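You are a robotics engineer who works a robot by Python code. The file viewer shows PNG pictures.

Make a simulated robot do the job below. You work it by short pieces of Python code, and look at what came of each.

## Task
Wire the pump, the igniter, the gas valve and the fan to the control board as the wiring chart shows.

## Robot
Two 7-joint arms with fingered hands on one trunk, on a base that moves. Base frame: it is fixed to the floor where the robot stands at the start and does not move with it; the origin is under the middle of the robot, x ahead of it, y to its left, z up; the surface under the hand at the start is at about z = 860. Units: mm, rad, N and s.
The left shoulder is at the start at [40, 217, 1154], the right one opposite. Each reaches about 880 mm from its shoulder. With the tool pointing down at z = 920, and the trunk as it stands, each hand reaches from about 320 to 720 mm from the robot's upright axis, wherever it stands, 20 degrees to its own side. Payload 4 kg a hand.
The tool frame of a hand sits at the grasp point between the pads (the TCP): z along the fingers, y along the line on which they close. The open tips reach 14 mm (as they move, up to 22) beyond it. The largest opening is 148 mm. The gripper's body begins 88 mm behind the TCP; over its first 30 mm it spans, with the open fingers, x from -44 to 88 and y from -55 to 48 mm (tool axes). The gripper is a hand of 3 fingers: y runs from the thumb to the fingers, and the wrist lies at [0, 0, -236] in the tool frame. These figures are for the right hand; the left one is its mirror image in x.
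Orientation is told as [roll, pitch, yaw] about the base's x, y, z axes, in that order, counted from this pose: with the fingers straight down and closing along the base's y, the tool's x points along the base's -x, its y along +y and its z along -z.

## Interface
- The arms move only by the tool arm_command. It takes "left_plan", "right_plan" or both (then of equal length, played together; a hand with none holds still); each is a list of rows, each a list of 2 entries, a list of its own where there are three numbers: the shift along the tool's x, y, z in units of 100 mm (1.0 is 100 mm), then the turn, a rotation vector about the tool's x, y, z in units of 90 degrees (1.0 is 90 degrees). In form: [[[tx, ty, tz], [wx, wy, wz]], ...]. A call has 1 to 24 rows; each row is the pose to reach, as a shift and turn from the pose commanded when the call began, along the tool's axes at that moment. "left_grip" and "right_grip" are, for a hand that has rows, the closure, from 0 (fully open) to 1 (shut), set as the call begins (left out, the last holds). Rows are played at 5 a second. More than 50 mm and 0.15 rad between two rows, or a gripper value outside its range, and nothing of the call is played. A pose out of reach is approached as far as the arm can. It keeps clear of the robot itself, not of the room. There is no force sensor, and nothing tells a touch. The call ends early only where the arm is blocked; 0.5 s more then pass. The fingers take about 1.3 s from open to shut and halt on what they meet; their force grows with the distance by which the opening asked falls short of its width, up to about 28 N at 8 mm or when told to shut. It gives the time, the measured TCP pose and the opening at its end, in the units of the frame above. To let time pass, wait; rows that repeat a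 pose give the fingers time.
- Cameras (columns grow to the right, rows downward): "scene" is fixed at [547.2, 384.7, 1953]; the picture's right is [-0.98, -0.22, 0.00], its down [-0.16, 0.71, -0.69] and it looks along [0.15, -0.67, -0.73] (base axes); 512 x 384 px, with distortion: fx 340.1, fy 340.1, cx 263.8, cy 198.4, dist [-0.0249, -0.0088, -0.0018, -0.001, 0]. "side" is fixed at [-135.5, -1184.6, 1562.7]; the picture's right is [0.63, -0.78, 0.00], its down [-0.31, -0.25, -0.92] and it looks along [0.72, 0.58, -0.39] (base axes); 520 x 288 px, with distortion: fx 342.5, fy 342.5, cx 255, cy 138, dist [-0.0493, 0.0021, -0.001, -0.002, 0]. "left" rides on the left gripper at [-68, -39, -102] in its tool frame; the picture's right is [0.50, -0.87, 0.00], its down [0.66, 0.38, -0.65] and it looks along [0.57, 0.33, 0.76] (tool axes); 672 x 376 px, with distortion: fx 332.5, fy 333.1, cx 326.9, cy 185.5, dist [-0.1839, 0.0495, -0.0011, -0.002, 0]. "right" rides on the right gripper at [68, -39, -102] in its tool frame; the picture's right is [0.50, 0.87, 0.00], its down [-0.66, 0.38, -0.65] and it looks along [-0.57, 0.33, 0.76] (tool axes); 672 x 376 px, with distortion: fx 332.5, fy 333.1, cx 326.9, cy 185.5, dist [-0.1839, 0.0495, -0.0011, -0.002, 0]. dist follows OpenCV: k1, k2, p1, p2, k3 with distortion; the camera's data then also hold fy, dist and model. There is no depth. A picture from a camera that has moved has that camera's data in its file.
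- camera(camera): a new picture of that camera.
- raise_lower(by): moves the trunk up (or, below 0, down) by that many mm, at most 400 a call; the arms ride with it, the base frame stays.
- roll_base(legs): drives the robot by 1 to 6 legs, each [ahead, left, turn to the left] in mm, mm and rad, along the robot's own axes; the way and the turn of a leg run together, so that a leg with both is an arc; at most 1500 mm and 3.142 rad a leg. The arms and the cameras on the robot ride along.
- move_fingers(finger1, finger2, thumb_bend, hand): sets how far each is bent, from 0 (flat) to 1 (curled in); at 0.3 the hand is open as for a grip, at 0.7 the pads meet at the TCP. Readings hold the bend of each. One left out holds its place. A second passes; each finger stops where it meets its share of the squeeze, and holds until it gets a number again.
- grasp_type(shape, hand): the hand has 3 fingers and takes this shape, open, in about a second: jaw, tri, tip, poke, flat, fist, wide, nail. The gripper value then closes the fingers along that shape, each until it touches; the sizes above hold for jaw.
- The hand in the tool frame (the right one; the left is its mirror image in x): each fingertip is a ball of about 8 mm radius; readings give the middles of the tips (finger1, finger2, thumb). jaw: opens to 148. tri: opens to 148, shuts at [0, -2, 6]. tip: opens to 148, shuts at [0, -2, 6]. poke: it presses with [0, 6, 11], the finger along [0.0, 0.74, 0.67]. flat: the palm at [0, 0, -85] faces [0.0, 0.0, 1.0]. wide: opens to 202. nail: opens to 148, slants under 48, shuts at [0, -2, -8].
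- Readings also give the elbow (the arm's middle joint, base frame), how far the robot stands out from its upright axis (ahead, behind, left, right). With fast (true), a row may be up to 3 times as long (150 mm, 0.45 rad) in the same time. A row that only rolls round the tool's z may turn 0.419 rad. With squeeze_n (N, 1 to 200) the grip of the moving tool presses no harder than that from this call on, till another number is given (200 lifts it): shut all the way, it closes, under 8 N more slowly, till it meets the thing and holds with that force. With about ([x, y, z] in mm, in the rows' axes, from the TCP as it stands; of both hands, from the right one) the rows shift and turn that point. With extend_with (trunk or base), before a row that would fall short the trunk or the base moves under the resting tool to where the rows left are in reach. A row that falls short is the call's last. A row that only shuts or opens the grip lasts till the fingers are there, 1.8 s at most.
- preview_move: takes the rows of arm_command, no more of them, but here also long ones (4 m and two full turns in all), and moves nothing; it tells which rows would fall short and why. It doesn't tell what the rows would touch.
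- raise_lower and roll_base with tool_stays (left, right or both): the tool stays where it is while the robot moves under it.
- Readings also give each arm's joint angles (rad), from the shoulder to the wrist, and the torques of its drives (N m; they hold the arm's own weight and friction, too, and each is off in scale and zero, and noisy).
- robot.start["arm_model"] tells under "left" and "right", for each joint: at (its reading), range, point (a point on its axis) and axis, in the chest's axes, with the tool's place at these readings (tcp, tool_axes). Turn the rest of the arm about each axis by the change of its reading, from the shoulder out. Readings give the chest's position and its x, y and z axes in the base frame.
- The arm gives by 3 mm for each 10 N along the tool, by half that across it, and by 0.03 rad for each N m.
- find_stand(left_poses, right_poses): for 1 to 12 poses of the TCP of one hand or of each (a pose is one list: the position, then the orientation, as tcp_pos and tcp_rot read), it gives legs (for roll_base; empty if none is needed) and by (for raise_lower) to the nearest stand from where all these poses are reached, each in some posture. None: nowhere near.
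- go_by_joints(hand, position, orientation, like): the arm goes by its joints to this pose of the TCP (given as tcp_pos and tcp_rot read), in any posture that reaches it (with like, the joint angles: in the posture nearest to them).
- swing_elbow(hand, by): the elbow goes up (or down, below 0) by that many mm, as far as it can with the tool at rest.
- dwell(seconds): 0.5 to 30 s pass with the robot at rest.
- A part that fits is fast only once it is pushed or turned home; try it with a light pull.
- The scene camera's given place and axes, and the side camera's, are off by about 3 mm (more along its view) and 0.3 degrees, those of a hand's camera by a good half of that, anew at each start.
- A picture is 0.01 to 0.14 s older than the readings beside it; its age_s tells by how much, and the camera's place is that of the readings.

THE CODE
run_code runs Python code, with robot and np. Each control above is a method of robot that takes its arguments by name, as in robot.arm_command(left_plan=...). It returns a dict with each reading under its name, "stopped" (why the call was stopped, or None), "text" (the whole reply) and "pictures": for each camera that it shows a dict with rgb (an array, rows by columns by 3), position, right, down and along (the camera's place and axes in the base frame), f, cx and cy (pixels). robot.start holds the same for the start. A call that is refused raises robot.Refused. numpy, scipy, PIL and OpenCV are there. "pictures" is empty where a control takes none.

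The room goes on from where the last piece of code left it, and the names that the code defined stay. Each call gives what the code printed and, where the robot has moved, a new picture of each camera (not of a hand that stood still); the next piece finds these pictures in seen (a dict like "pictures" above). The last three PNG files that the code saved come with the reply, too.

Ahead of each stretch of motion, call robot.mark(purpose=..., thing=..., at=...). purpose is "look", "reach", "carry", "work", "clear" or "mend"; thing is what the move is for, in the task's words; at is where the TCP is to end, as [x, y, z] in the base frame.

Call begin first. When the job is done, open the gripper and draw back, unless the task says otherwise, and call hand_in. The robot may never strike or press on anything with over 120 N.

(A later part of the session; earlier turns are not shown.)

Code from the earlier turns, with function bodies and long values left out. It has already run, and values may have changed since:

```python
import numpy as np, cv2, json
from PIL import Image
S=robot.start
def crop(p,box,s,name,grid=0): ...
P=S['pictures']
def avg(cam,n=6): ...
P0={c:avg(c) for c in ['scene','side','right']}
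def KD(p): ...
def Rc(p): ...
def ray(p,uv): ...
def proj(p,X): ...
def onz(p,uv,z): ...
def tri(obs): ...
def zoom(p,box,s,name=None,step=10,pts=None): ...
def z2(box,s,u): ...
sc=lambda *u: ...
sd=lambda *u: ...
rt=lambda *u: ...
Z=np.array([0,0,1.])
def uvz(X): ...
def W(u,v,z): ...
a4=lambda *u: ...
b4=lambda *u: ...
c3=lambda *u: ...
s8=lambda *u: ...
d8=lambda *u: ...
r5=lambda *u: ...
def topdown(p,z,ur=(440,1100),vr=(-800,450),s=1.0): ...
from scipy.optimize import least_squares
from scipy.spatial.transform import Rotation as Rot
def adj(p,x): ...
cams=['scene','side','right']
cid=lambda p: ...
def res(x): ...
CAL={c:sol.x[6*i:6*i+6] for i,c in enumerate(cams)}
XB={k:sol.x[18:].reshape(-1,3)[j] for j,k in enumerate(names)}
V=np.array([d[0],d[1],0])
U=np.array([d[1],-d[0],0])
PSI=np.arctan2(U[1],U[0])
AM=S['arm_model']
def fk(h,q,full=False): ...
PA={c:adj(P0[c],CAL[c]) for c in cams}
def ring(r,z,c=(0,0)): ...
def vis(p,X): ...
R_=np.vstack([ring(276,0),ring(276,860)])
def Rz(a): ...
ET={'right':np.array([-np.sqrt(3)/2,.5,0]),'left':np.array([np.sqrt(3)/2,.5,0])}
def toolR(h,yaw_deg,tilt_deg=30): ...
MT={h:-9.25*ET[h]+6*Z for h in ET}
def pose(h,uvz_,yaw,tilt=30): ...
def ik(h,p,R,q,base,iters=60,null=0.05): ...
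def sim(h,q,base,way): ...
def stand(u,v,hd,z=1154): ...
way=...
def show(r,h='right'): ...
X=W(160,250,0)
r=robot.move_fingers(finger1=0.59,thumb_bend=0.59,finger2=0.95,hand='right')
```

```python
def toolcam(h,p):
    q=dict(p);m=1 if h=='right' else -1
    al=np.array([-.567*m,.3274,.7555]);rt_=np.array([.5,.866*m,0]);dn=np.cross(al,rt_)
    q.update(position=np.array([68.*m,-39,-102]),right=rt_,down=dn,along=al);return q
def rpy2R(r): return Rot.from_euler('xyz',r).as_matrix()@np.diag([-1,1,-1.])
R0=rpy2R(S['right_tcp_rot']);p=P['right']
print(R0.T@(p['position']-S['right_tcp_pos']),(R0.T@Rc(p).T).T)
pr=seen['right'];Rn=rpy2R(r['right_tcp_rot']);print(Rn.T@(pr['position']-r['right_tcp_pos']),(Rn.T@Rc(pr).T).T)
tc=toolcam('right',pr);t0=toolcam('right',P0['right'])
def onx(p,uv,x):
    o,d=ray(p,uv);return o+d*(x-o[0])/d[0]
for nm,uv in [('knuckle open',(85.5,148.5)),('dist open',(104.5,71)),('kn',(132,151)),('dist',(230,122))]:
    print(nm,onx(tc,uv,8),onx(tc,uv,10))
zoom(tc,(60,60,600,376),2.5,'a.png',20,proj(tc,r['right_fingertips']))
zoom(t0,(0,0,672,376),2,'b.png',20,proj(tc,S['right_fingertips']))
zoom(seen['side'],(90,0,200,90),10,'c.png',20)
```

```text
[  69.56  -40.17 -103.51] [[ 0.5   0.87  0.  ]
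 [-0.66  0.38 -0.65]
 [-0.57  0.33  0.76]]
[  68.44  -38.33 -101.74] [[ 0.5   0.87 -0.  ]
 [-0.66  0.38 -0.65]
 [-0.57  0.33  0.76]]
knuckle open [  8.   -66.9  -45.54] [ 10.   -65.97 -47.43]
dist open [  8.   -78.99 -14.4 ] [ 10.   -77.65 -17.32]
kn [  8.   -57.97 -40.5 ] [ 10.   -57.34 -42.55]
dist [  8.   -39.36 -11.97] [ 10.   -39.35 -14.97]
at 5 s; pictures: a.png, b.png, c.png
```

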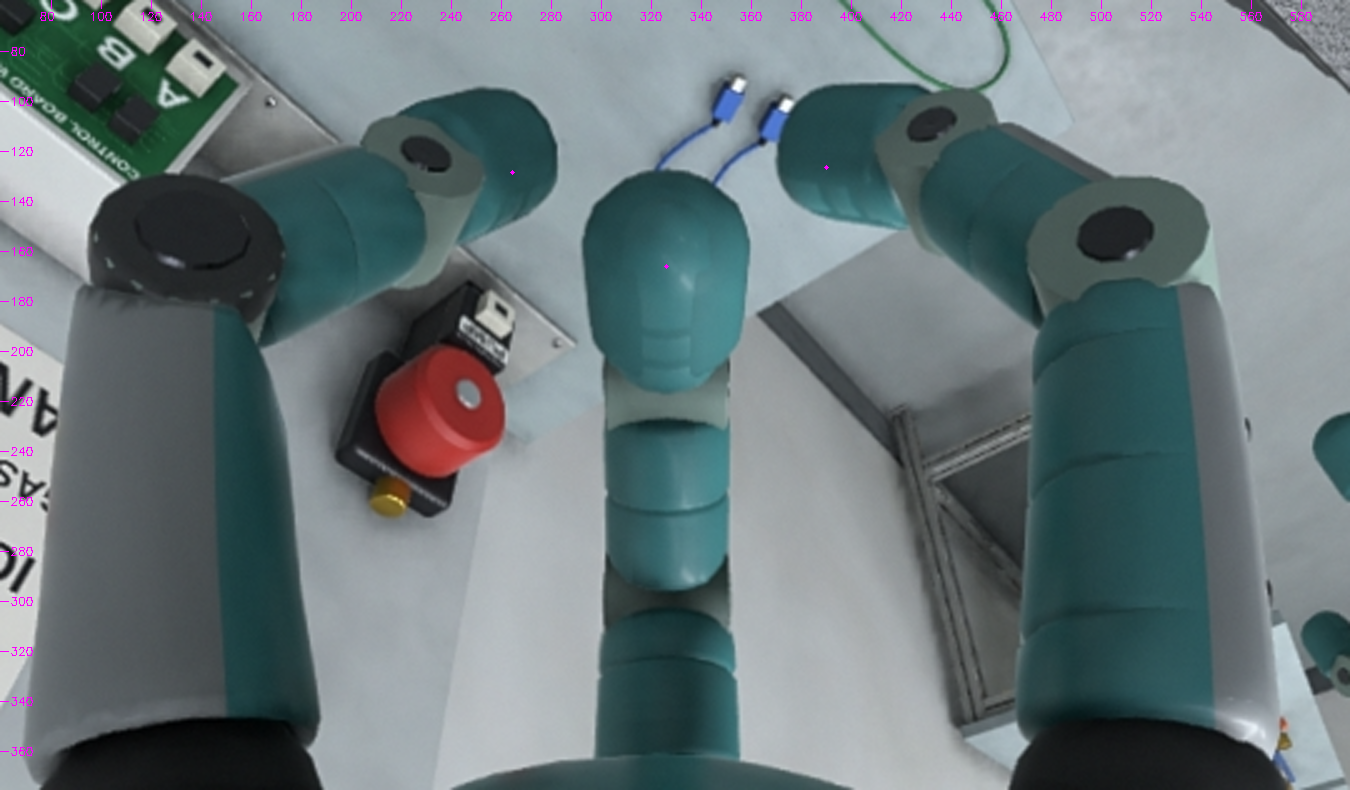

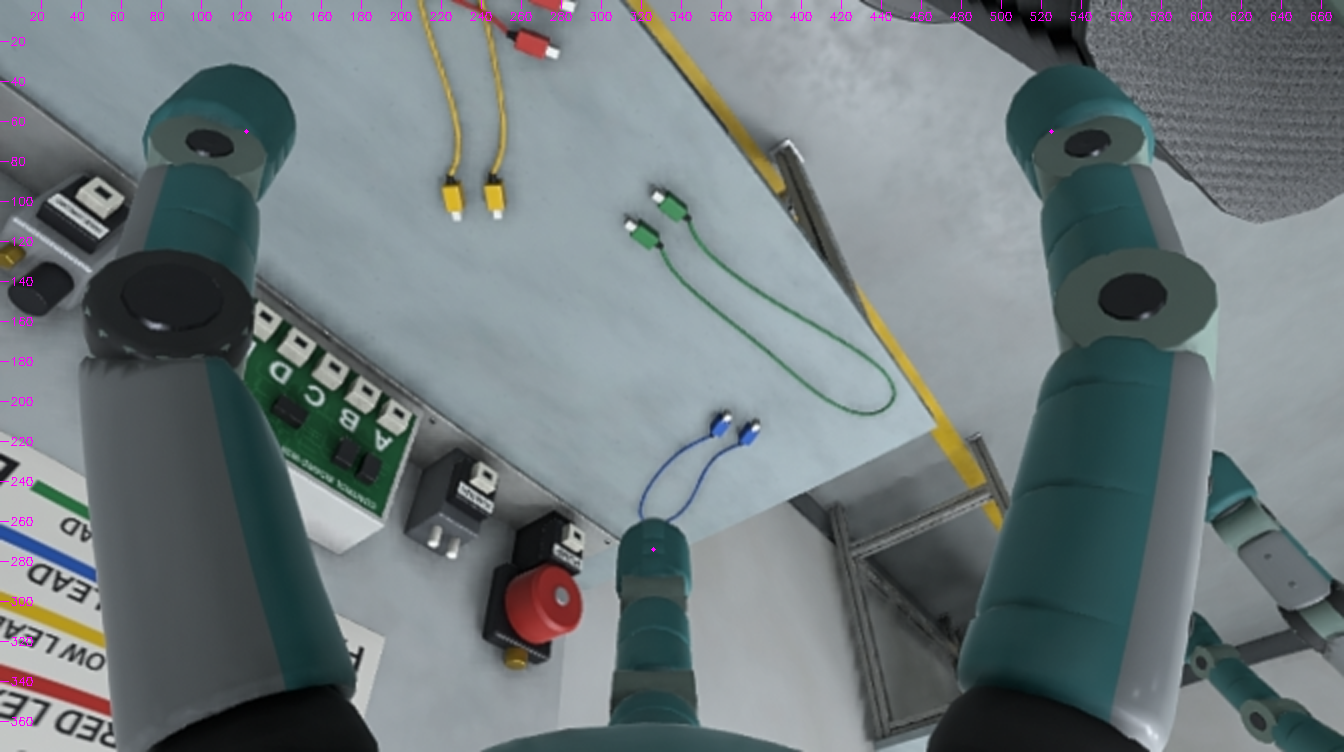

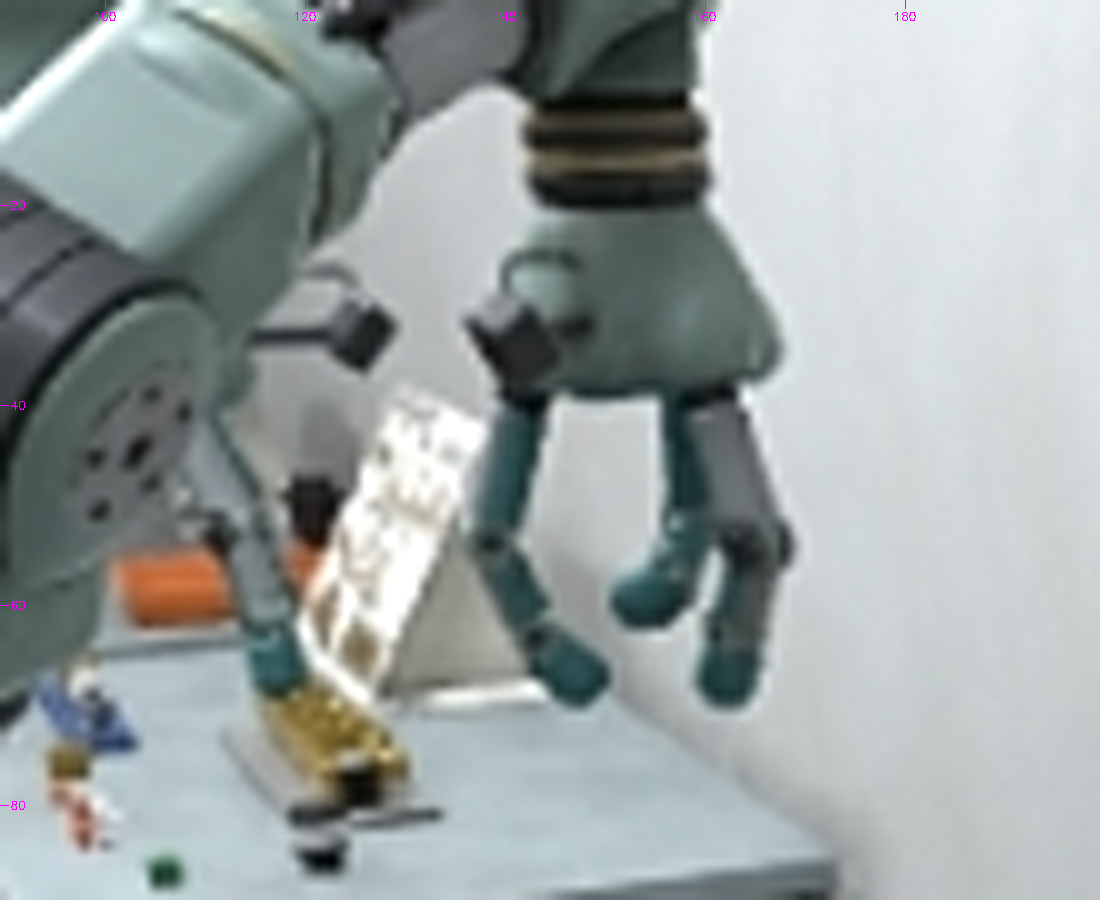

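```python
ET={'right':np.array([0,-1.,0]),'left':np.array([0,-1.,0])}
MT={h:-9.25*ET[h]+6*Z for h in ET}
way=[('start',600,40,1330,-69,0),('r1hov',570,-260,950,117,30),('r1',554,-228,873,117,30),('up',600,-228,1000,100,30),('C',917,-137,920,0,30),('back',800,-160,1000,10,30),('r2',518,-247,873,117,30),('hi',760,-150,1250,40,45),('hi2',800,200,1200,10,45),('pump',917,245,920,0,30),('back',800,200,1000,0,30),
('y1',707,-175,873,52,30),('A',917,-49,920,0,30),('y2',675,-151,873,52,30),('ign',917,86,920,0,30),('back',780,120,1020,-40,30),('b1',691,232,873,-154,30),('bb',680,0,960,-60,30),('F',917,-270,920,0,30),('b2',680,110,873,90,30),('m',680,0,1000,0,30),('g1',595,-28,873,-79,30),('D',917,-181,920,0,30)]
st=stand(160,250,21)
q=sim('right',S['right_joint angles'],st,way)
print()
way=[('start',465,310,1307,-69,0),('park',420,620,1100,-69,30),('b1',691,232,873,-154,30),('bb',680,100,1000,-90,30),('g1',595,-28,873,-79,30)]
q=sim('left',S['left_joint angles'],st,way)
```

```text
start    [-0.06  2.54  0.43  1.41 -1.53  2.42  0.91] err 0.0 elbow [ 387. -107. 1461.]
r1hov    [ 0.9   1.86 -1.17  1.33 -1.61  2.07 -2.91] err 0.0 elbow [ 355. -292. 1212.]
r1       [ 1.01  1.84 -1.47  1.5  -1.44  1.71 -2.71] err 0.0 elbow [ 350. -296. 1196.]
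up       [ 0.99  1.88 -1.06  1.41 -1.58  2.05 -2.47] err 0.0 elbow [ 344. -294. 1215.]
C        [ 1.25  1.22 -1.15  1.21 -2.27  1.35 -0.02] err 0.0 elbow [ 532. -198. 1120.]
back     [ 1.29  1.58 -1.11  1.66 -2.12  1.48 -0.15] err 0.0 elbow [ 430. -271. 1163.]
r2       [ 1.07  1.93 -1.57  1.54 -1.44  1.71 -2.77] err 0.0 elbow [ 320. -300. 1203.]
hi       [ 1.62  1.33 -0.47  1.3  -2.62  2.55 -1.34] err 0.2 elbow [ 492. -233. 1188.]
hi2      [ 1.78  0.78 -1.11  1.85 -2.86  2.31  0.23] err 0.3 elbow [ 612.  -63. 1228.]
pump     [ 1.42  0.55 -1.35  1.24 -2.69  1.67  0.55] err 0.1 elbow [ 637.   22. 1114.]
back     [ 1.63  0.81 -1.47  1.86 -2.65  1.96  0.74] err 0.0 elbow [ 617.  -68. 1176.]
y1       [ 1.31  1.76 -1.61  1.62 -1.4   1.06 -1.17] err 0.0 elbow [ 371. -293. 1165.]
A        [ 1.45  1.15 -1.47  1.36 -2.29  1.33  0.27] err 0.0 elbow [ 555. -175. 1139.]
y2       [ 1.27  1.83 -1.59  1.8  -1.45  0.97 -1.03] err 0.0 elbow [ 347. -298. 1174.]
ign      [ 1.46  0.92 -1.46  1.42 -2.48  1.49  0.49] err 0.0 elbow [ 601. -105. 1132.]
back     [ 1.86  0.81 -1.74  1.83 -2.65  2.27  1.19] err 0.0 elbow [ 608.  -73. 1229.]
b1       [ 1.45  0.48 -1.57  1.2  -2.26  2.43  2.89] err 0.0 elbow [ 639.   50. 1115.]
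bb       [ 2.13  1.06 -2.22  2.21 -2.5   2.11  1.75] err 0.0 elbow [ 551. -162. 1246.]
F        [ 1.73  1.21 -2.03  0.71 -1.47  1.06 -0.5 ] err 0.0 elbow [ 537. -195. 1168.]
b2       [ 1.68  1.3  -1.94  1.96 -1.58  1.04 -0.99] err 0.0 elbow [ 515. -216. 1159.]
m        [ 1.91  1.48 -1.69  2.39 -2.48  1.87  0.66] err 0.0 elbow [ 460. -255. 1173.]
g1       [ 1.63  1.19 -1.93  2.38 -2.76  2.37  2.06] err 0.0 elbow [ 545. -187. 1155.]
D        [ 1.71  1.25 -1.88  1.09 -1.86  1.09 -0.05] err 0.1 elbow [ 528. -204. 1167.]

start    [ 2.54  0.02 -1.57  1.3  -1.45  2.29 -1.  ] err 0.0 elbow [ 319.  519. 1457.]
park     [ 1.97  1.2  -1.52  2.02 -1.47  1.79 -1.22] err 0.0 elbow [ 137.  826. 1217.]
b1       [ 1.56 -0.36 -2.18  0.29 -1.23  2.03 -2.87] err 149.9 elbow [ 483.  428. 1118.]
bb       [ 1.7  -0.4  -1.57  0.8  -1.52  1.45 -1.16] err 159.5 elbow [ 481.  422. 1198.]
g1       [ 1.35 -0.4  -1.6   1.08 -2.07  1.24 -0.42] err 146.5 elbow [ 477.  420. 1086.]
at 5 s; pictures: none, as the robot has not moved
```

```python
from scipy.spatial.transform import Slerp
H='right'
r=robot.move_fingers(finger1=0.612,finger2=0.612,hand=H)
r1=r
r=robot.move_fingers(thumb_bend=0.9,hand=H);show(r)
LAST=r
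def meas(r,h='right'): return np.array(r[h+'_tcp_pos'],float),rpy2R(r[h+'_tcp_rot'])
CMD=[(meas(r)[0]+meas(r1)[0]+np.array([574.2,-180,1333.3])+np.array([573.4,-179,1335.1]))/4,rpy2R([0.001,0,0.001])]
def state(p,R,h='right'):
    m=uvz(p+R@MT[h]);s=R@np.cross(Z,ET[h]);f=np.cross(s,Z);f/=np.linalg.norm(f)
    if f@(R@ET[h])<0:f=-f
    yaw=np.degrees(np.arctan2(f@V,f@U));zw=R[:,2];tilt=np.degrees(np.arctan2(zw@f,-zw[2]))
    return np.r_[m,yaw,tilt,np.degrees(np.arcsin(s[2]))]
CUR=state(*CMD)[:5];print(CUR)
from scipy.interpolate import PchipInterpolator
def plan(way,step=40,rstep=0.14,nmin=1,ease=True):
    P_=np.array([CUR]+[list(w) for w in way],float)
    seg=np.maximum(np.linalg.norm(np.diff(P_[:,:3],axis=0),axis=1)/step,np.radians(np.hypot(np.diff(P_[:,3]),np.diff(P_[:,4])))/rstep)+1e-6
    t=np.r_[0,np.cumsum(seg)];f=PchipInterpolator(t,P_,axis=0)
    ts=np.linspace(0,t[-1],600);xs=f(ts);ps=[pose(H,x[:3],x[3],x[4]) for x in xs]
    d=[max(np.linalg.norm(b[0]-a[0])/step,Rot.from_matrix(a[1].T@b[1]).magnitude()/rstep) for a,b in zip(ps[:-1],ps[1:])]
    s=np.r_[0,np.cumsum(d)]+np.arange(600)*1e-9;n=max(nmin,int(np.ceil(s[-1]-1e-4)))
    k=np.linspace(0,1,n+1)[1:]
    if ease and 4<=n<=22:
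        w=np.r_[.5,np.ones(n-1),.6,.3];k=np.cumsum(w)/w.sum()
    return [f(np.interp(x*s[-1],s,ts)) for x in k]
def rows_of(xs):
    rows=[];prev=np.zeros(3)
    for x in xs:
        p,R=pose(H,x[:3],x[3],x[4]);rv=Rot.from_matrix(CMD[1].T@R).as_rotvec();a=np.linalg.norm(rv)
        if a>1e-6:
            alt=rv*(a-2*np.pi)/a
            if np.linalg.norm(alt-prev)<np.linalg.norm(rv-prev):rv=alt
        prev=rv;rows.append([(CMD[1].T@(p-CMD[0])/100).tolist(),(rv/(np.pi/2)).tolist()])
    return rows
LOG=[]
def play(xs,**kw):
    global CUR,CMD,LAST
    for i in range(0,len(xs),24):
        part=xs[i:i+24]
        r=robot.arm_command(right_plan=rows_of(part),**kw);LAST=r
        if r['stopped']:
            print('STOPPED',r['stopped']);print(r['text']);CMD=list(meas(r));CUR=state(*CMD)[:5];return r
        CUR=np.array(part[-1]);CMD=list(pose(H,CUR[:3],CUR[3],CUR[4]))
    s=state(*meas(r));print('cmd',CUR,'meas',s,'q',r['right_joint angles'],'t',r['time_s'])
    LOG.append((CUR.copy(),r));return r
def tcp_at(w): return [float(x) for x in pose(H,w[:3],w[3],w[4])[0]]
xs=plan([(575,-200,1090,80,22),(555,-230,935,117.5,30)],step=45,rstep=.146)
print(len(xs));pv=robot.preview_move(right_plan=rows_of(xs[:24]));print(pv['text'])
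```

```text
stopped: None t 8.0
  tcp_pos [573.6, -179.2, 1335.0]
  tcp_rot [0.001, 0.0, 0.001]
  opening 22.4
  shape fingers
  bend [0.61, 0.62, 0.95]
  fingertips [[20.5, 12.3, 6.2], [-21.0, 11.8, 6.3], [-0.1, 20.5, -22.3]]
  joint angles [-0.031, 2.541, 0.442, 1.445, -1.506, 2.414, 0.949]
  joint torques [7.12, 9.35, 3.13, -6.02, -0.12, -0.04, 0.07]
  base [242.8, 181.2, 0.004] chest [244.3, 174.2, 1154.0]
[ 596.25   50.38 1328.61  -68.6    -0.06]
23
every row is in reach
right fingertips at the last pose, as now bent (base frame): [[455.0, -415.0, 933.0], [413.0, -420.0, 933.0], [436.0, -440.0, 954.0]]
at 8 s; pictures: scene, right, side
```

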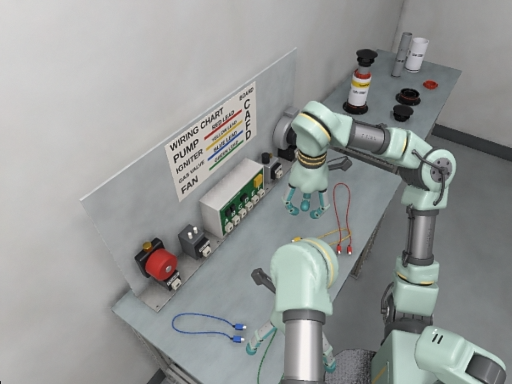

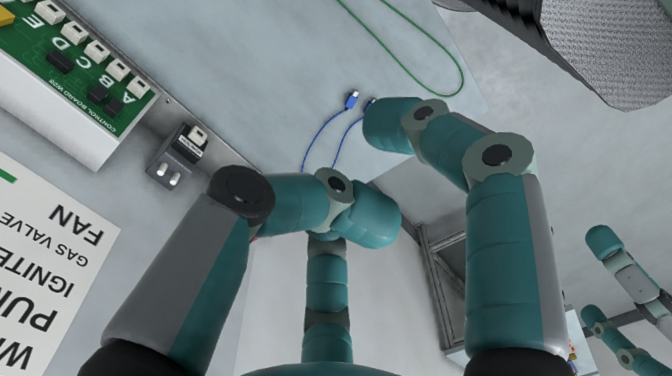

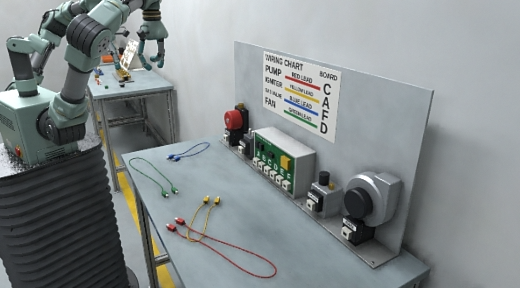

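```python
robot.mark(purpose='reach',thing='red lead, first plug',at=tcp_at((555,-230,873,117.5,30)))
r=play(xs);show(r)
```

```text
cmd [ 555.  -230.   935.   117.5   30. ] meas [ 551.73 -227.98  934.07  117.22   30.14   -0.06] q [1.052, 1.92, -1.325, 1.532, -1.562, 1.946, -2.744] t 14.0
stopped: None t 14.0
  tcp_pos [430.4, -408.2, 943.9]
  tcp_rot [-0.526, -0.001, -3.039]
  opening 21.1
  shape fingers
  bend [0.61, 0.61, 0.92]
  fingertips [[20.5, 12.3, 6.2], [-21.0, 11.8, 6.3], [-0.3, 21.2, -21.7]]
  joint angles [1.052, 1.92, -1.325, 1.532, -1.562, 1.946, -2.744]
  joint torques [0.12, 10.05, 5.18, -1.99, 0.35, 0.11, 0.09]
  base [242.8, 181.2, 0.004] chest [243.9, 172.5, 1152.9]
at 14 s; pictures: scene, right, side
```

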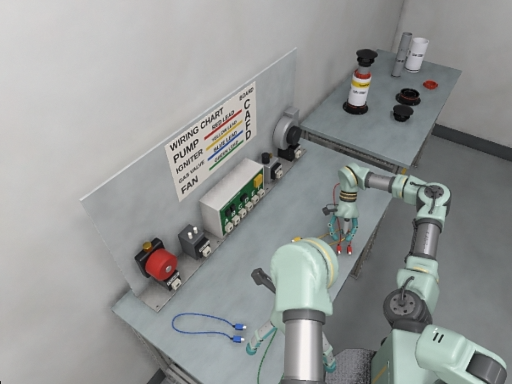

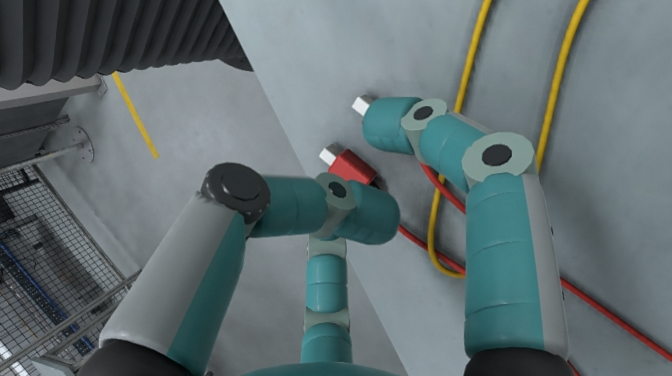

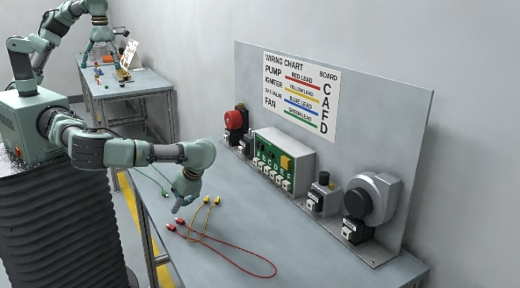

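```python
def snap(n=4):
    rs=[robot.camera(camera='right') for i in range(n)]
    ps=[x['pictures']['right'] for x in rs]
    p=dict(ps[-1]);p['rgb']=np.mean([q['rgb'].astype(float) for q in ps],0).round().astype(np.uint8)
    return p,rs
p,rs=snap()
for x in rs: print(x['text'][:300],x['pictures']['right']['position'])
print(seen['right']['position'],r['pictures']['right']['position'])
VW={'h1':(p,r)}
zoom(p,(300,80,420,210),9,'a.png')
for nm in ['r1tip','r2tip','r1tail','r2tail']: print(nm,proj(p,XB[nm]))
```

```text
taken [ 499.6 -420.4 1051.3]
taken [ 499.6 -420.4 1051.3]
taken [ 499.6 -420.4 1051.3]
taken [ 499.6 -420.4 1051.3]
Traceback (most recent call last):
  File "code14", line 9, in <module>
    print(seen['right']['position'],r['pictures']['right']['position'])
                                    ~~~~~~~~~~~~~^^^^^^^^^
KeyError: 'right'
at 14 s; pictures: none, as the robot has not moved
```

```python
print(seen['right']['position'],r['pictures'].keys(),rs[0].keys())
pm,Rm=meas(r);print(Rm.T@(p['position']-pm),(Rm.T@Rc(p).T).T)
VW={'h1':(p,r)}
zoom(p,(300,80,420,210),9,'a.png')
for nm in ['r1tip','r2tip','r1tail','r2tail']: print(nm,proj(p,XB[nm]))
```

```text
[ 499.6 -420.4 1051.3] dict_keys([]) dict_keys(['stopped', 'text', 'taken', 'pictures'])
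[  67.48  -37.33 -102.59] [[ 0.5   0.87 -0.  ]
 [-0.66  0.38 -0.65]
 [-0.57  0.33  0.76]]
r1tip [[360.36 104.56]]
r2tip [[325.57 155.5 ]]
r1tail [[411.13 143.97]]
r2tail [[370.95 191.91]]
at 14 s; pictures: a.png
```

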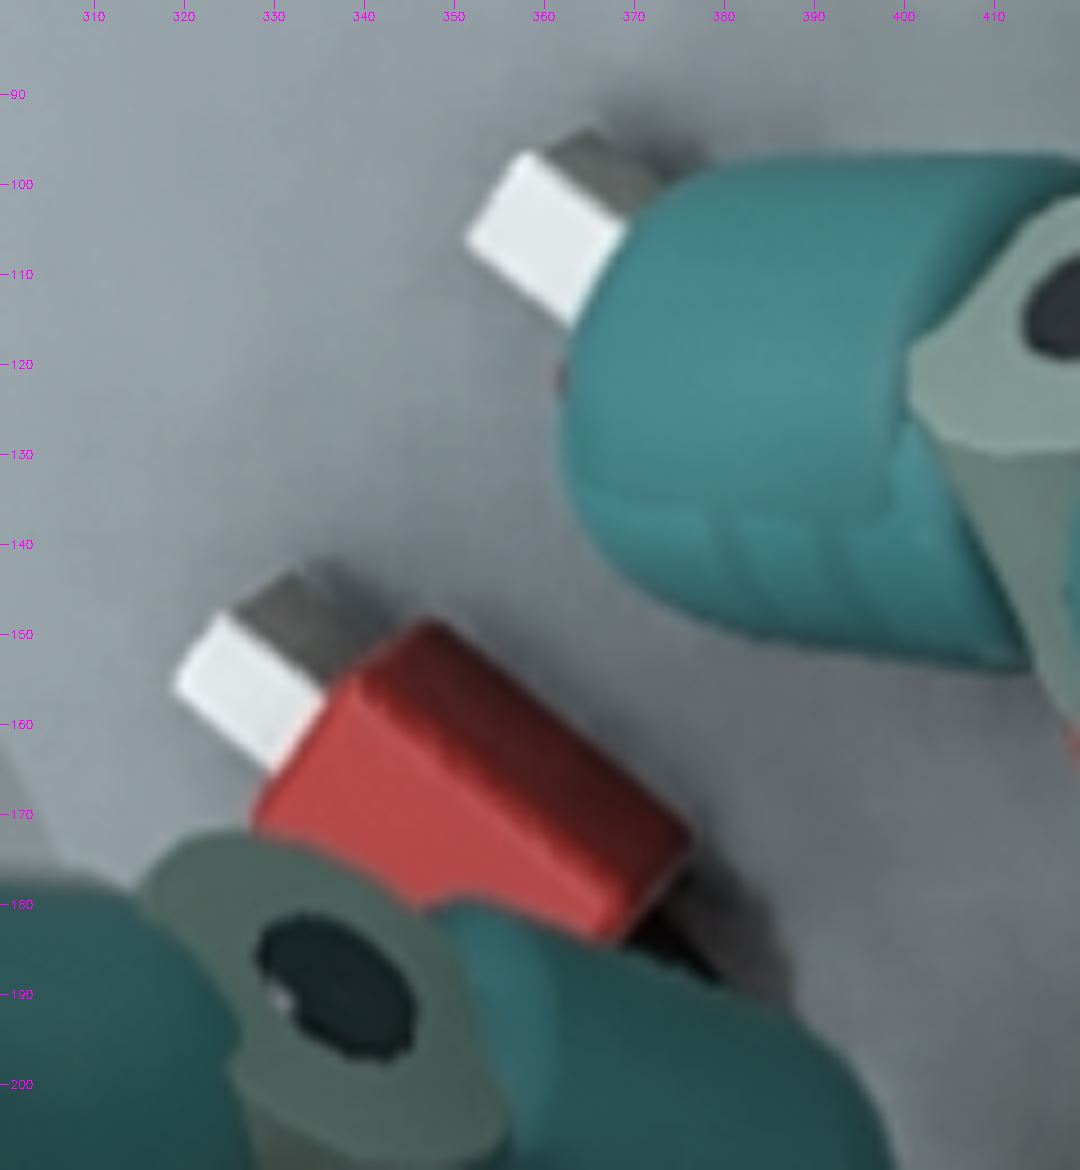

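```python
def frame(yaw,pitch=0,roll=0):
    return Rz(PSI+np.radians(yaw))@Rot.from_euler('xy',np.radians([roll,-pitch])).as_matrix()
# plug frame: origin = middle of the body's front face, x forward, y left, z up
def ppt(nm,D):
    L,Wd,Ht,tl,tw,th=D
    part,fr,tb,lr=nm
    if part=='t': return np.array([tl if fr=='f' else 0,(tw/2)*(1 if lr=='l' else -1),(th/2)*(1 if tb=='t' else -1)])
    return np.array([0 if fr=='f' else -L,(Wd/2)*(1 if lr=='l' else -1),(Ht/2)*(1 if tb=='t' else -1)])
zz=lambda *u:z2((300,80),9,u)
o1={'tftr':zz(526,148),'tftl':zz(463,238),'tfbr':zz(590,127)}
o2={'tftr':zz(221,609),'tftl':zz(170,686),'tfbr':zz(298,568),'bftr':zz(355,681),'bftl':zz(247,812),'bfbr':zz(430,613),'brbr':zz(696,838),'brtr':zz(626,903)}
for zc in (869,871,873):
    def f(x):
        D=x[:6];e=[]
        for o,c in ((o1,x[6:8]),(o2,x[8:10])):
            for k,uv in o.items(): e+=list(proj(p,W(c[0],c[1],zc)+frame(x[10])@ppt(k,D))[0]-uv)
        return e
    s=least_squares(f,[26,16,14,10,8,7,548,-215,512,-234,117]);print(zc,s.x,np.std(s.fun),np.linalg.norm(s.x[6:8]-s.x[8:10]))
```

```text
869 [  24.33   13.88   14.07   10.03    7.16   12.04  547.18 -215.47  512.63 -234.28  117.86] 0.3229607014794708 39.33539793768621
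871 [  24.06   13.72   13.92    9.92    7.08   11.91  547.96 -215.41  513.79 -234.01  117.86] 0.32296070147521166 38.90385215157639
873 [  23.8    13.57   13.76    9.81    7.     11.77  548.74 -215.35  514.95 -233.74  117.86] 0.3229607014736715 38.472306365657346
at 14 s; pictures: none, as the robot has not moved
```

```python
def fastproj(p,X):
    sh=X.shape[:-1];Y=(X.reshape(-1,3)-p['position'])@Rc(p).T
    x=Y[:,0]/Y[:,2];y=Y[:,1]/Y[:,2];r2=x*x+y*y;k1,k2,p1,p2,k3=p['dist'];g=1+k1*r2+k2*r2*r2
    mx=p['f']*(x*g+2*p1*x*y+p2*(r2+2*x*x))+p['cx'];my=p['fy']*(y*g+p1*(r2+2*y*y)+2*p2*x*y)+p['cy']
    mx[(Y[:,2]<=0)|(r2>2.5)]=-10
    return np.stack([mx,my],-1).reshape(sh+(2,))
def rect(p,c,ax,ay,half=25,s=6):
    g=np.arange(-half,half,1/s)+.5/s;a,b=np.meshgrid(g,g)
    m=fastproj(p,c+a[...,None]*ax+b[...,None]*ay).astype('f4')
    return cv2.remap(p['rgb'],m[...,0],m[...,1],cv2.INTER_CUBIC)
rowsI=[]
for cam_ in (PA['right'],PA['side'],PA['scene']):
    rowsI.append(np.hstack([rect(cam_,XB[k],-V,-Z,25,4) for k in ['pump','ign','A','C','D','gas','fan']]))
rowsI.append(np.hstack([rect(pr,XB[k],-V,-Z,25,4) for k in ['pump','ign','A','B','C','D','E']]))
Image.fromarray(np.vstack(rowsI)).save('a.png')
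```

```text
at 14 s; pictures: a.png
```

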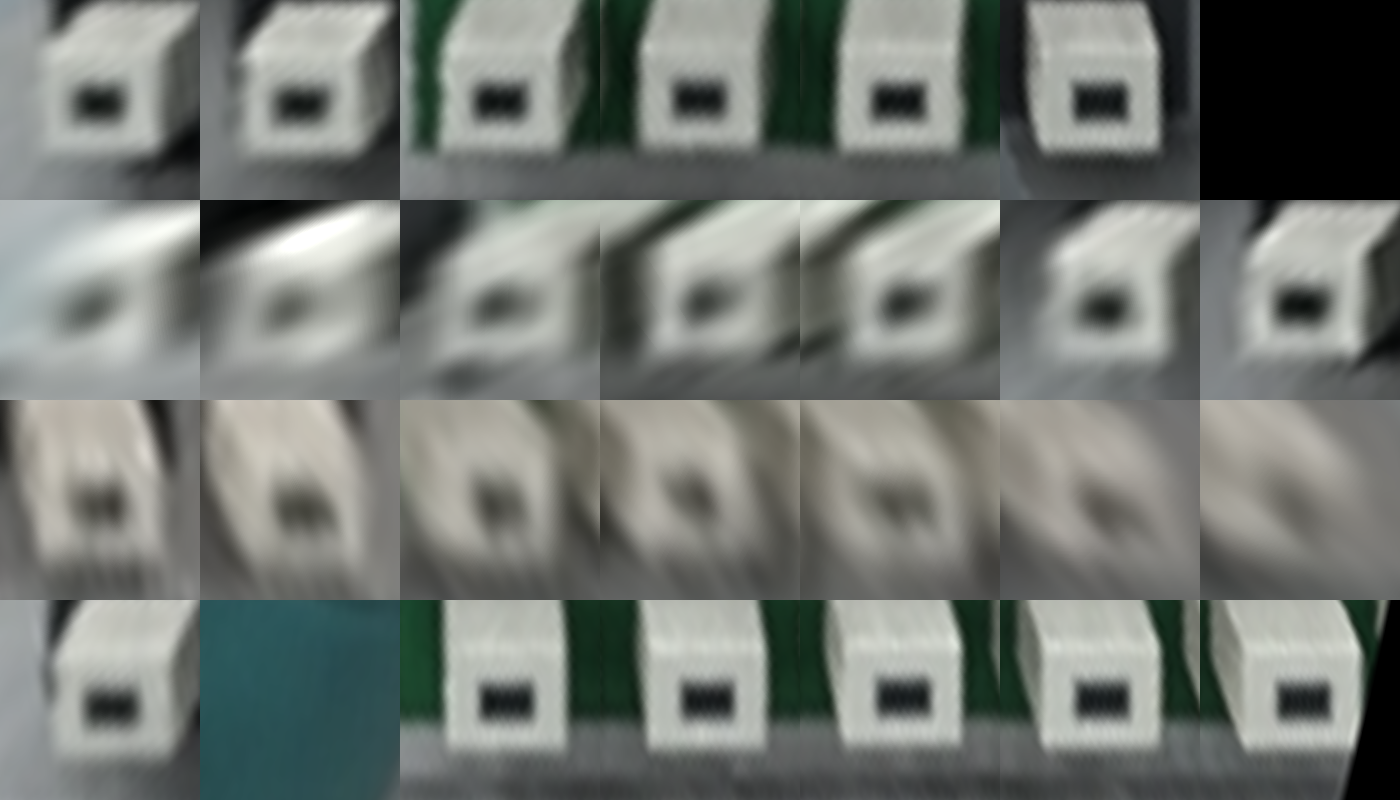

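```python
tcur=toolcam('right',p)
zoom(tcur,(90,80,580,376),2.8,'a.png',20,proj(tcur,r['right_fingertips']))
s_=avg('side',4);zoom(s_,(140,125,240,240),10,'b.png')
s_=avg('scene',4);zoom(s_,(310,155,380,265),11,'c.png')
```

```text
at 14 s; pictures: a.png, b.png, c.png
```

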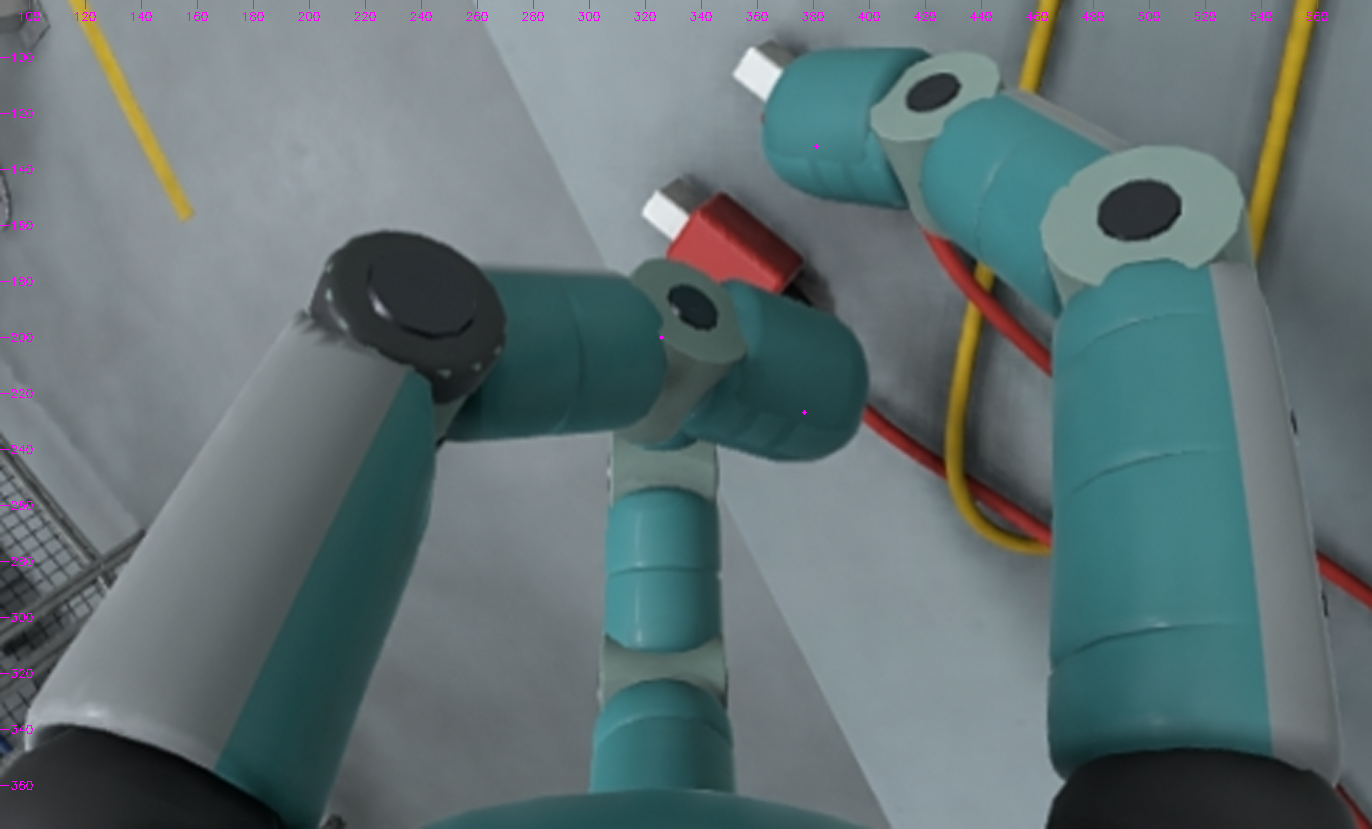

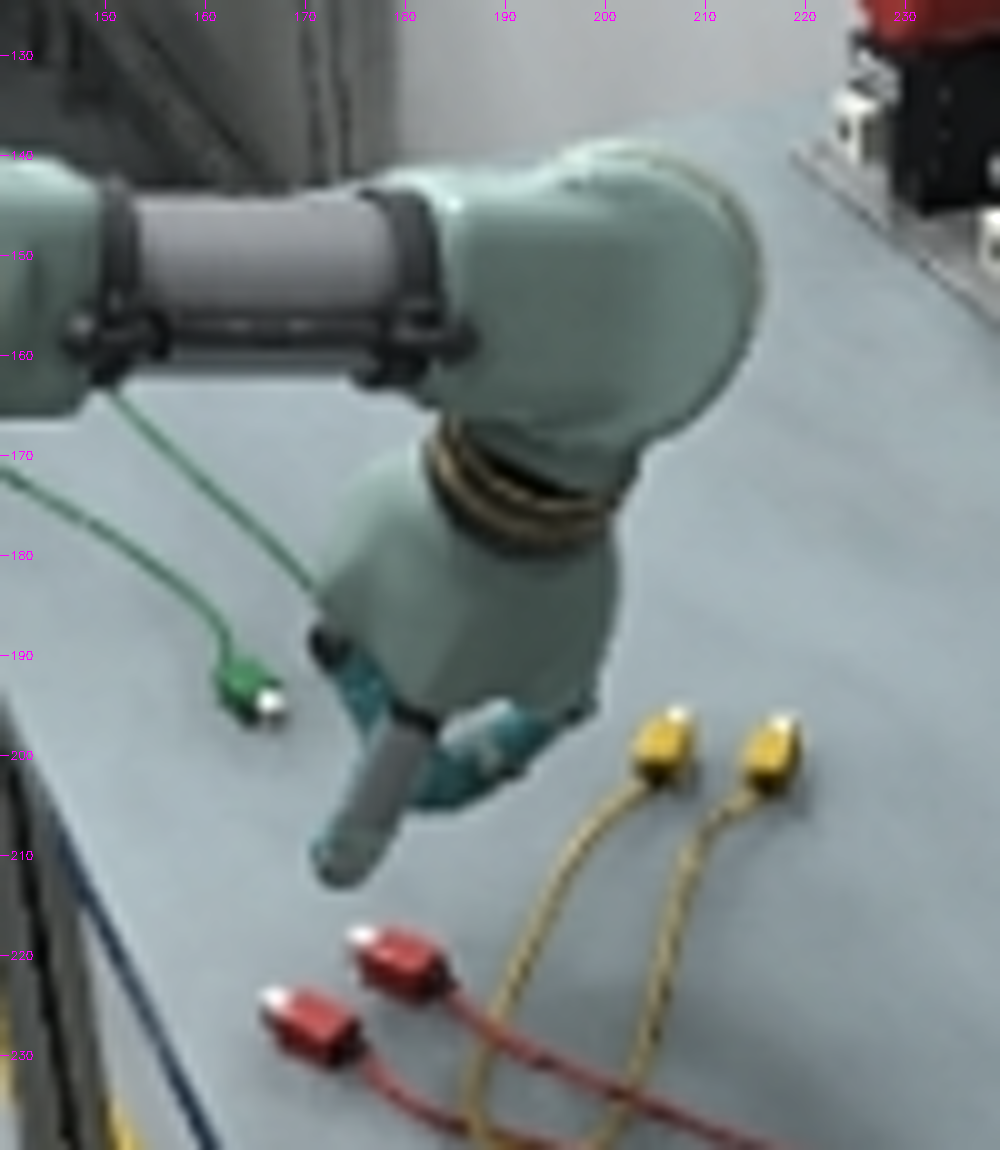

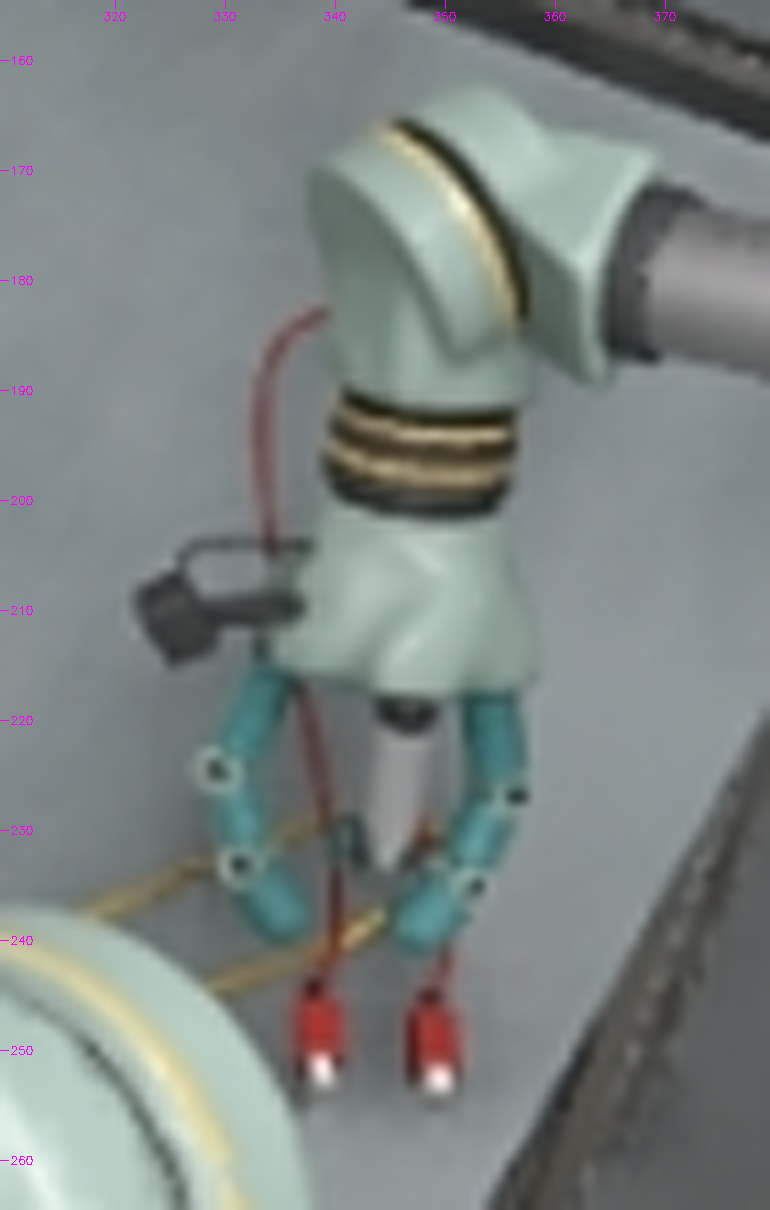

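```python
RAD={'f1':np.array([.866,.5,0]),'f2':np.array([-.866,.5,0]),'th':np.array([0,-1.,0])}
def inplane(k,uv,off):
    e=RAD[k];n=np.cross(Z,e);o,d=ray(tcur,uv)
    if n@o<0:n=-n
    X=o+d*(off-o@n)/(d@n);return np.array([X@e,X[2]])
dat={'th':[((85.5,148.5),(104.5,71),(82,5.6)),((136.3,151.1),(230,121),(26.9,5.7)),((240.2,183.4),(336.6,189.1),(-21,-22))],
'f1':[((565.5,148),(543,71),(81.3,5.8)),((505.5,152.7),(432.3,109.1),(27.8,6.6)),((496.3,154.5),(422.7,112.4),(23.9,6.2))]}
for off in (8,10,12):
  for k in dat:
    for kn,di,tp in dat[k]:
        a=inplane(k,kn,off);b=inplane(k,di,off);c=np.array(tp)
        print(off,k,a,b,c,'l2 %.1f l3 %.1f'%(np.linalg.norm(b-a),np.linalg.norm(c-b)),'ang',np.degrees(np.arctan2(*(b-a))).round(),np.degrees(np.arctan2(*(c-b))).round())
```

```text
8 th [ 66.9  -45.54] [ 78.99 -14.4 ] [82.   5.6] l2 33.4 l3 20.2 ang 21.0 9.0
8 th [ 57.12 -39.96] [ 39.49 -11.45] [26.9  5.7] l2 33.5 l3 21.3 ang -32.0 -36.0
8 th [ 30.64 -36.39] [  0.74 -21.74] [-21 -22] l2 33.3 l3 21.7 ang -64.0 -91.0
8 f1 [ 67.27 -45.51] [ 78.62 -13.54] [81.3  5.8] l2 33.9 l3 19.5 ang 20.0 8.0
8 f1 [ 55.13 -39.23] [44.05 -7.55] [27.8  6.6] l2 33.6 l3 21.5 ang -19.0 -49.0
8 f1 [ 52.99 -38.55] [40.84 -6.94] [23.9  6.2] l2 33.9 l3 21.4 ang -21.0 -52.0
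10 th [ 65.97 -47.43] [ 77.65 -17.32] [82.   5.6] l2 32.3 l3 23.3 ang 21.0 11.0
10 th [ 56.51 -42.03] [ 39.47 -14.47] [26.9  5.7] l2 32.4 l3 23.8 ang -32.0 -32.0
10 th [ 30.92 -38.58] [  2.02 -24.41] [-21 -22] l2 32.2 l3 23.1 ang -64.0 -84.0
10 f1 [ 66.33 -47.4 ] [ 77.31 -16.5 ] [81.3  5.8] l2 32.8 l3 22.7 ang 20.0 10.0
10 f1 [ 54.6  -41.33] [ 43.89 -10.71] [27.8  6.6] l2 32.4 l3 23.6 ang -19.0 -43.0
10 f1 [ 52.54 -40.67] [ 40.79 -10.13] [23.9  6.2] l2 32.7 l3 23.5 ang -21.0 -46.0
12 th [ 65.04 -49.31] [ 76.32 -20.24] [82.   5.6] l2 31.2 l3 26.5 ang 21.0 12.0
12 th [ 55.91 -44.1 ] [ 39.46 -17.49] [26.9  5.7] l2 31.3 l3 26.4 ang -32.0 -28.0
12 th [ 31.2  -40.76] [  3.29 -27.09] [-21 -22] l2 31.1 l3 24.8 ang -64.0 -78.0
12 f1 [ 65.4  -49.29] [ 76.   -19.46] [81.3  5.8] l2 31.7 l3 25.8 ang 20.0 12.0
12 f1 [ 54.08 -43.43] [ 43.74 -13.87] [27.8  6.6] l2 31.3 l3 25.9 ang -19.0 -38.0
12 f1 [ 52.08 -42.79] [ 40.74 -13.31] [23.9  6.2] l2 31.6 l3 25.8 ang -21.0 -41.0
at 14 s; pictures: none, as the robot has not moved
```

```python
ZT=863.7;ZS=918.2
def chain(k,r_):
    B=np.array([36.,-92])
    if r_ is None: pts=np.array([B,(30.6,-36.4),(.7,-21.7),(-20.5,-22.5)])
    else:
        a=np.radians(np.interp(r_,[8,26.9,82],[-46,-36,9]) if k=='th' else np.interp(r_,[8,23.9,27.8,82],[-62,-52,-49,8]))
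        T=np.array([r_,6.]);D_=T-21.5*np.array([np.sin(a),np.cos(a)]);d=np.linalg.norm(D_-B);ex=(D_-B)/d
        x=(56**2-33.5**2+d*d)/(2*d);y=np.sqrt(max(56**2-x*x,0));K=B+x*ex+y*np.array([ex[1],-ex[0]]);pts=np.array([B,K,D_,T])
    return pts[:,:1]*RAD[k]+pts[:,1:]*Z
def spheres(rs):
    out=[]
    for k in RAD:
        c=chain(k,rs[k])
        for i,(ra,rb) in enumerate([(11,10),(9.5,8.5),(8.5,8)]):
            for t in np.linspace(0,1,7): out.append((k+str(i),c[i]*(1-t)+c[i+1]*t,ra*(1-t)+rb*t))
        out.append(('palm',RAD[k]*33-100*Z,16));out.append(('palm',RAD[k]*20-110*Z,24))
    out+=[('palm',-120*Z,34),('ring',-160*Z,38),('wrist',-236*Z,58),('cam',np.array([72,-41,-108.]),20)]
    return out
def graspT(up,lo,idle,r_up,theta,py=0,pr=0,back=15,hgt=1.8,wid=14):
    # returns tool pose (t,R) in the plug frame (origin front-face middle, x fwd, y left, z up as it lies)
    r_lo=(-r_up+np.sqrt(r_up**2-4*(r_up**2-(wid+16)**2)))/2
    a=RAD[up]*r_up+6*Z;b=RAD[lo]*r_lo+6*Z;n=(a-b)/np.linalg.norm(a-b);e=np.cross(n,Z)
    if e@RAD[idle]<0:e=-e
    th=np.radians(theta);f=np.cos(th)*e+np.sin(th)*Z;upv=np.sin(th)*e-np.cos(th)*Z
    Rpt=np.array([f,np.cross(upv,f),upv]);sg=np.sign(Rpt[1]@n)
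    R=Rot.from_euler('xz',np.radians([-pr*sg,-py*sg])).as_matrix()@Rpt
    return np.array([-back,0,hgt])-R@((a+b)/2),R,r_lo
def boxd(X,c,h): return np.linalg.norm(np.maximum(abs(X-c)-h,0))
def check(r_up,theta,py,pr,back=15,hgt=1.8,up='th',lo='f2',idle='f1'):
    t,R,r_lo=graspT(up,lo,idle,r_up,theta,py,pr,back,hgt);out={}
    def acc(nm,who,d):
        if nm not in out or d<out[nm][0]: out[nm]=(round(d,1),who)
    for nm,X,ra in spheres({up:r_up+2.5,lo:r_lo+2.5,idle:None}):
        Y=t+R@X;acc('tab',nm,Y[2]+7.3-ra)
        for sgn,w in((1,'twinL'),(-1,'twinR')):
            acc(w,nm,min(boxd(Y,np.array([-12,40*sgn,0]),np.array([12,7,7.3])),boxd(Y,np.array([-28,40*sgn,0]),np.array([4,3,3])))-ra)
        if nm[:2]==idle: acc('own',nm,min(boxd(Y,np.array([-12,0,0]),np.array([12,7,7.3])),boxd(Y,np.array([-36,0,0]),np.array([12,3,3])))-ra)
    sg=np.sign((R@(RAD[up]-RAD[lo]))[1]);Rx=Rot.from_rotvec([sg*np.pi/2,0,0]).as_matrix()
    for nm,X,ra in spheres({up:r_up,lo:r_lo,idle:None}):
        Y=Rx@(t+R@X);acc('TAB_'+nm[:2],nm,Y[2]+54.5-ra) if nm[:2] in(lo,'wr','pa') else 0
        acc('HOUS',nm,min(boxd(Y,np.array([9.5,44*i,0]),np.array([9.5,15,12.5])) for i in range(-3,4))-ra)
        acc('BOARD',nm,18-Y[0]-ra)
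        acc('P88',nm,min(boxd(Y,np.array([-12,-88*sg,0]),np.array([12,7.5,7])),boxd(Y,np.array([-32,-88*sg,0]),np.array([8,3,3])))-ra)
    print((r_up,round(r_lo,1),theta,py,pr),' '.join(f'{k}:{v[0]}({v[1]})' for k,v in out.items()),'cam',(Rx@(t+R@np.array([68,-39,-102]))).round())
for a in [(17.3,45,0,0),(17.3,40,0,0),(12,40,0,0),(12,40,8,4),(12,35,8,5),(8,35,8,5),(8,40,8,5),(12,45,8,5),(17.3,40,10,5),(8,30,8,8)]: check(*a)
```

```text
(17.3, np.float64(17.3), 45, 0, 0) tab:0.2(f22) twinL:-0.2(th2) twinR:-3.8(f22) own:2.6(f12) HOUS:7.2(f10) BOARD:25.0(f22) P88:-9.8(f10) TAB_pa:9.9(palm) TAB_f2:3.4(f20) TAB_wr:-3.5(wrist) cam [ -57. -112.   68.]
(17.3, np.float64(17.3), 40, 0, 0) tab:0.3(th2) twinL:-0.5(th2) twinR:-3.5(f21) own:5.0(f12) HOUS:2.2(f10) BOARD:20.2(f10) P88:-10.7(f10) TAB_pa:9.9(palm) TAB_f2:3.4(f20) TAB_wr:-3.5(wrist) cam [ -48. -115.   68.]
(12, np.float64(22.1), 40, 0, 0) tab:0.1(th2) twinL:1.1(th2) twinR:-4.8(f22) own:4.6(f12) HOUS:3.3(f10) BOARD:21.3(f10) P88:-3.8(f10) TAB_pa:13.3(palm) TAB_f2:2.1(f20) TAB_wr:2.3(wrist) cam [ -58. -107.   79.]
(12, np.float64(22.1), 40, 8, 4) tab:-1.1(th2) twinL:-3.4(th1) twinR:-0.2(f22) own:5.0(f12) HOUS:1.4(f10) BOARD:19.2(f10) P88:1.5(f10) TAB_pa:28.9(palm) TAB_f2:9.5(f20) TAB_wr:36.2(wrist) cam [ -45. -101.   91.]
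(12, np.float64(22.1), 35, 8, 5) tab:-1.3(th2) twinL:-3.3(th2) twinR:-0.1(f22) own:7.3(f12) HOUS:-3.4(f10) BOARD:14.2(f10) P88:1.7(f10) TAB_pa:29.9(palm) TAB_f2:9.9(f20) TAB_wr:38.1(wrist) cam [ -36. -103.   92.]
(8, np.float64(25.2), 35, 8, 5) tab:-1.4(th2) twinL:-2.6(th1) twinR:-0.3(f22) own:7.0(f12) HOUS:2.1(f10) BOARD:15.4(f10) P88:9.5(f10) TAB_pa:32.3(palm) TAB_f2:9.5(f20) TAB_wr:41.9(wrist) cam [-44. -96.  99.]
(8, np.float64(25.2), 40, 8, 5) tab:-1.5(th2) twinL:-3.2(th1) twinR:-0.4(f22) own:4.7(f12) HOUS:5.1(th2) BOARD:20.1(f10) P88:10.7(f10) TAB_pa:32.8(palm) TAB_f2:9.6(f20) TAB_wr:43.2(wrist) cam [-52. -92. 100.]
(12, np.float64(22.1), 45, 8, 5) tab:-1.5(th2) twinL:-4.7(th1) twinR:0.0(f22) own:2.7(f12) HOUS:5.1(th2) BOARD:22.9(th2) P88:5.3(f10) TAB_pa:30.7(palm) TAB_f2:10.0(f20) TAB_wr:40.5(wrist) cam [-54. -96.  94.]
(17.3, np.float64(17.3), 40, 10, 5) tab:-1.2(th2) twinL:-5.9(th1) twinR:1.8(f21) own:5.3(f12) HOUS:1.3(f10) BOARD:19.3(f10) P88:-7.1(f10) TAB_pa:29.9(palm) TAB_f2:13.1(f20) TAB_wr:38.8(wrist) cam [ -34. -109.   82.]
(8, np.float64(25.2), 30, 8, 8) tab:-2.1(th2) twinL:-2.8(th1) twinR:0.9(f22) own:9.2(f12) HOUS:1.8(f10) BOARD:10.3(f10) P88:10.4(palm) TAB_pa:36.5(palm) TAB_f2:11.4(f20) TAB_wr:51.2(wrist) cam [-34. -94. 103.]
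at 14 s; pictures: none, as the robot has not moved
```

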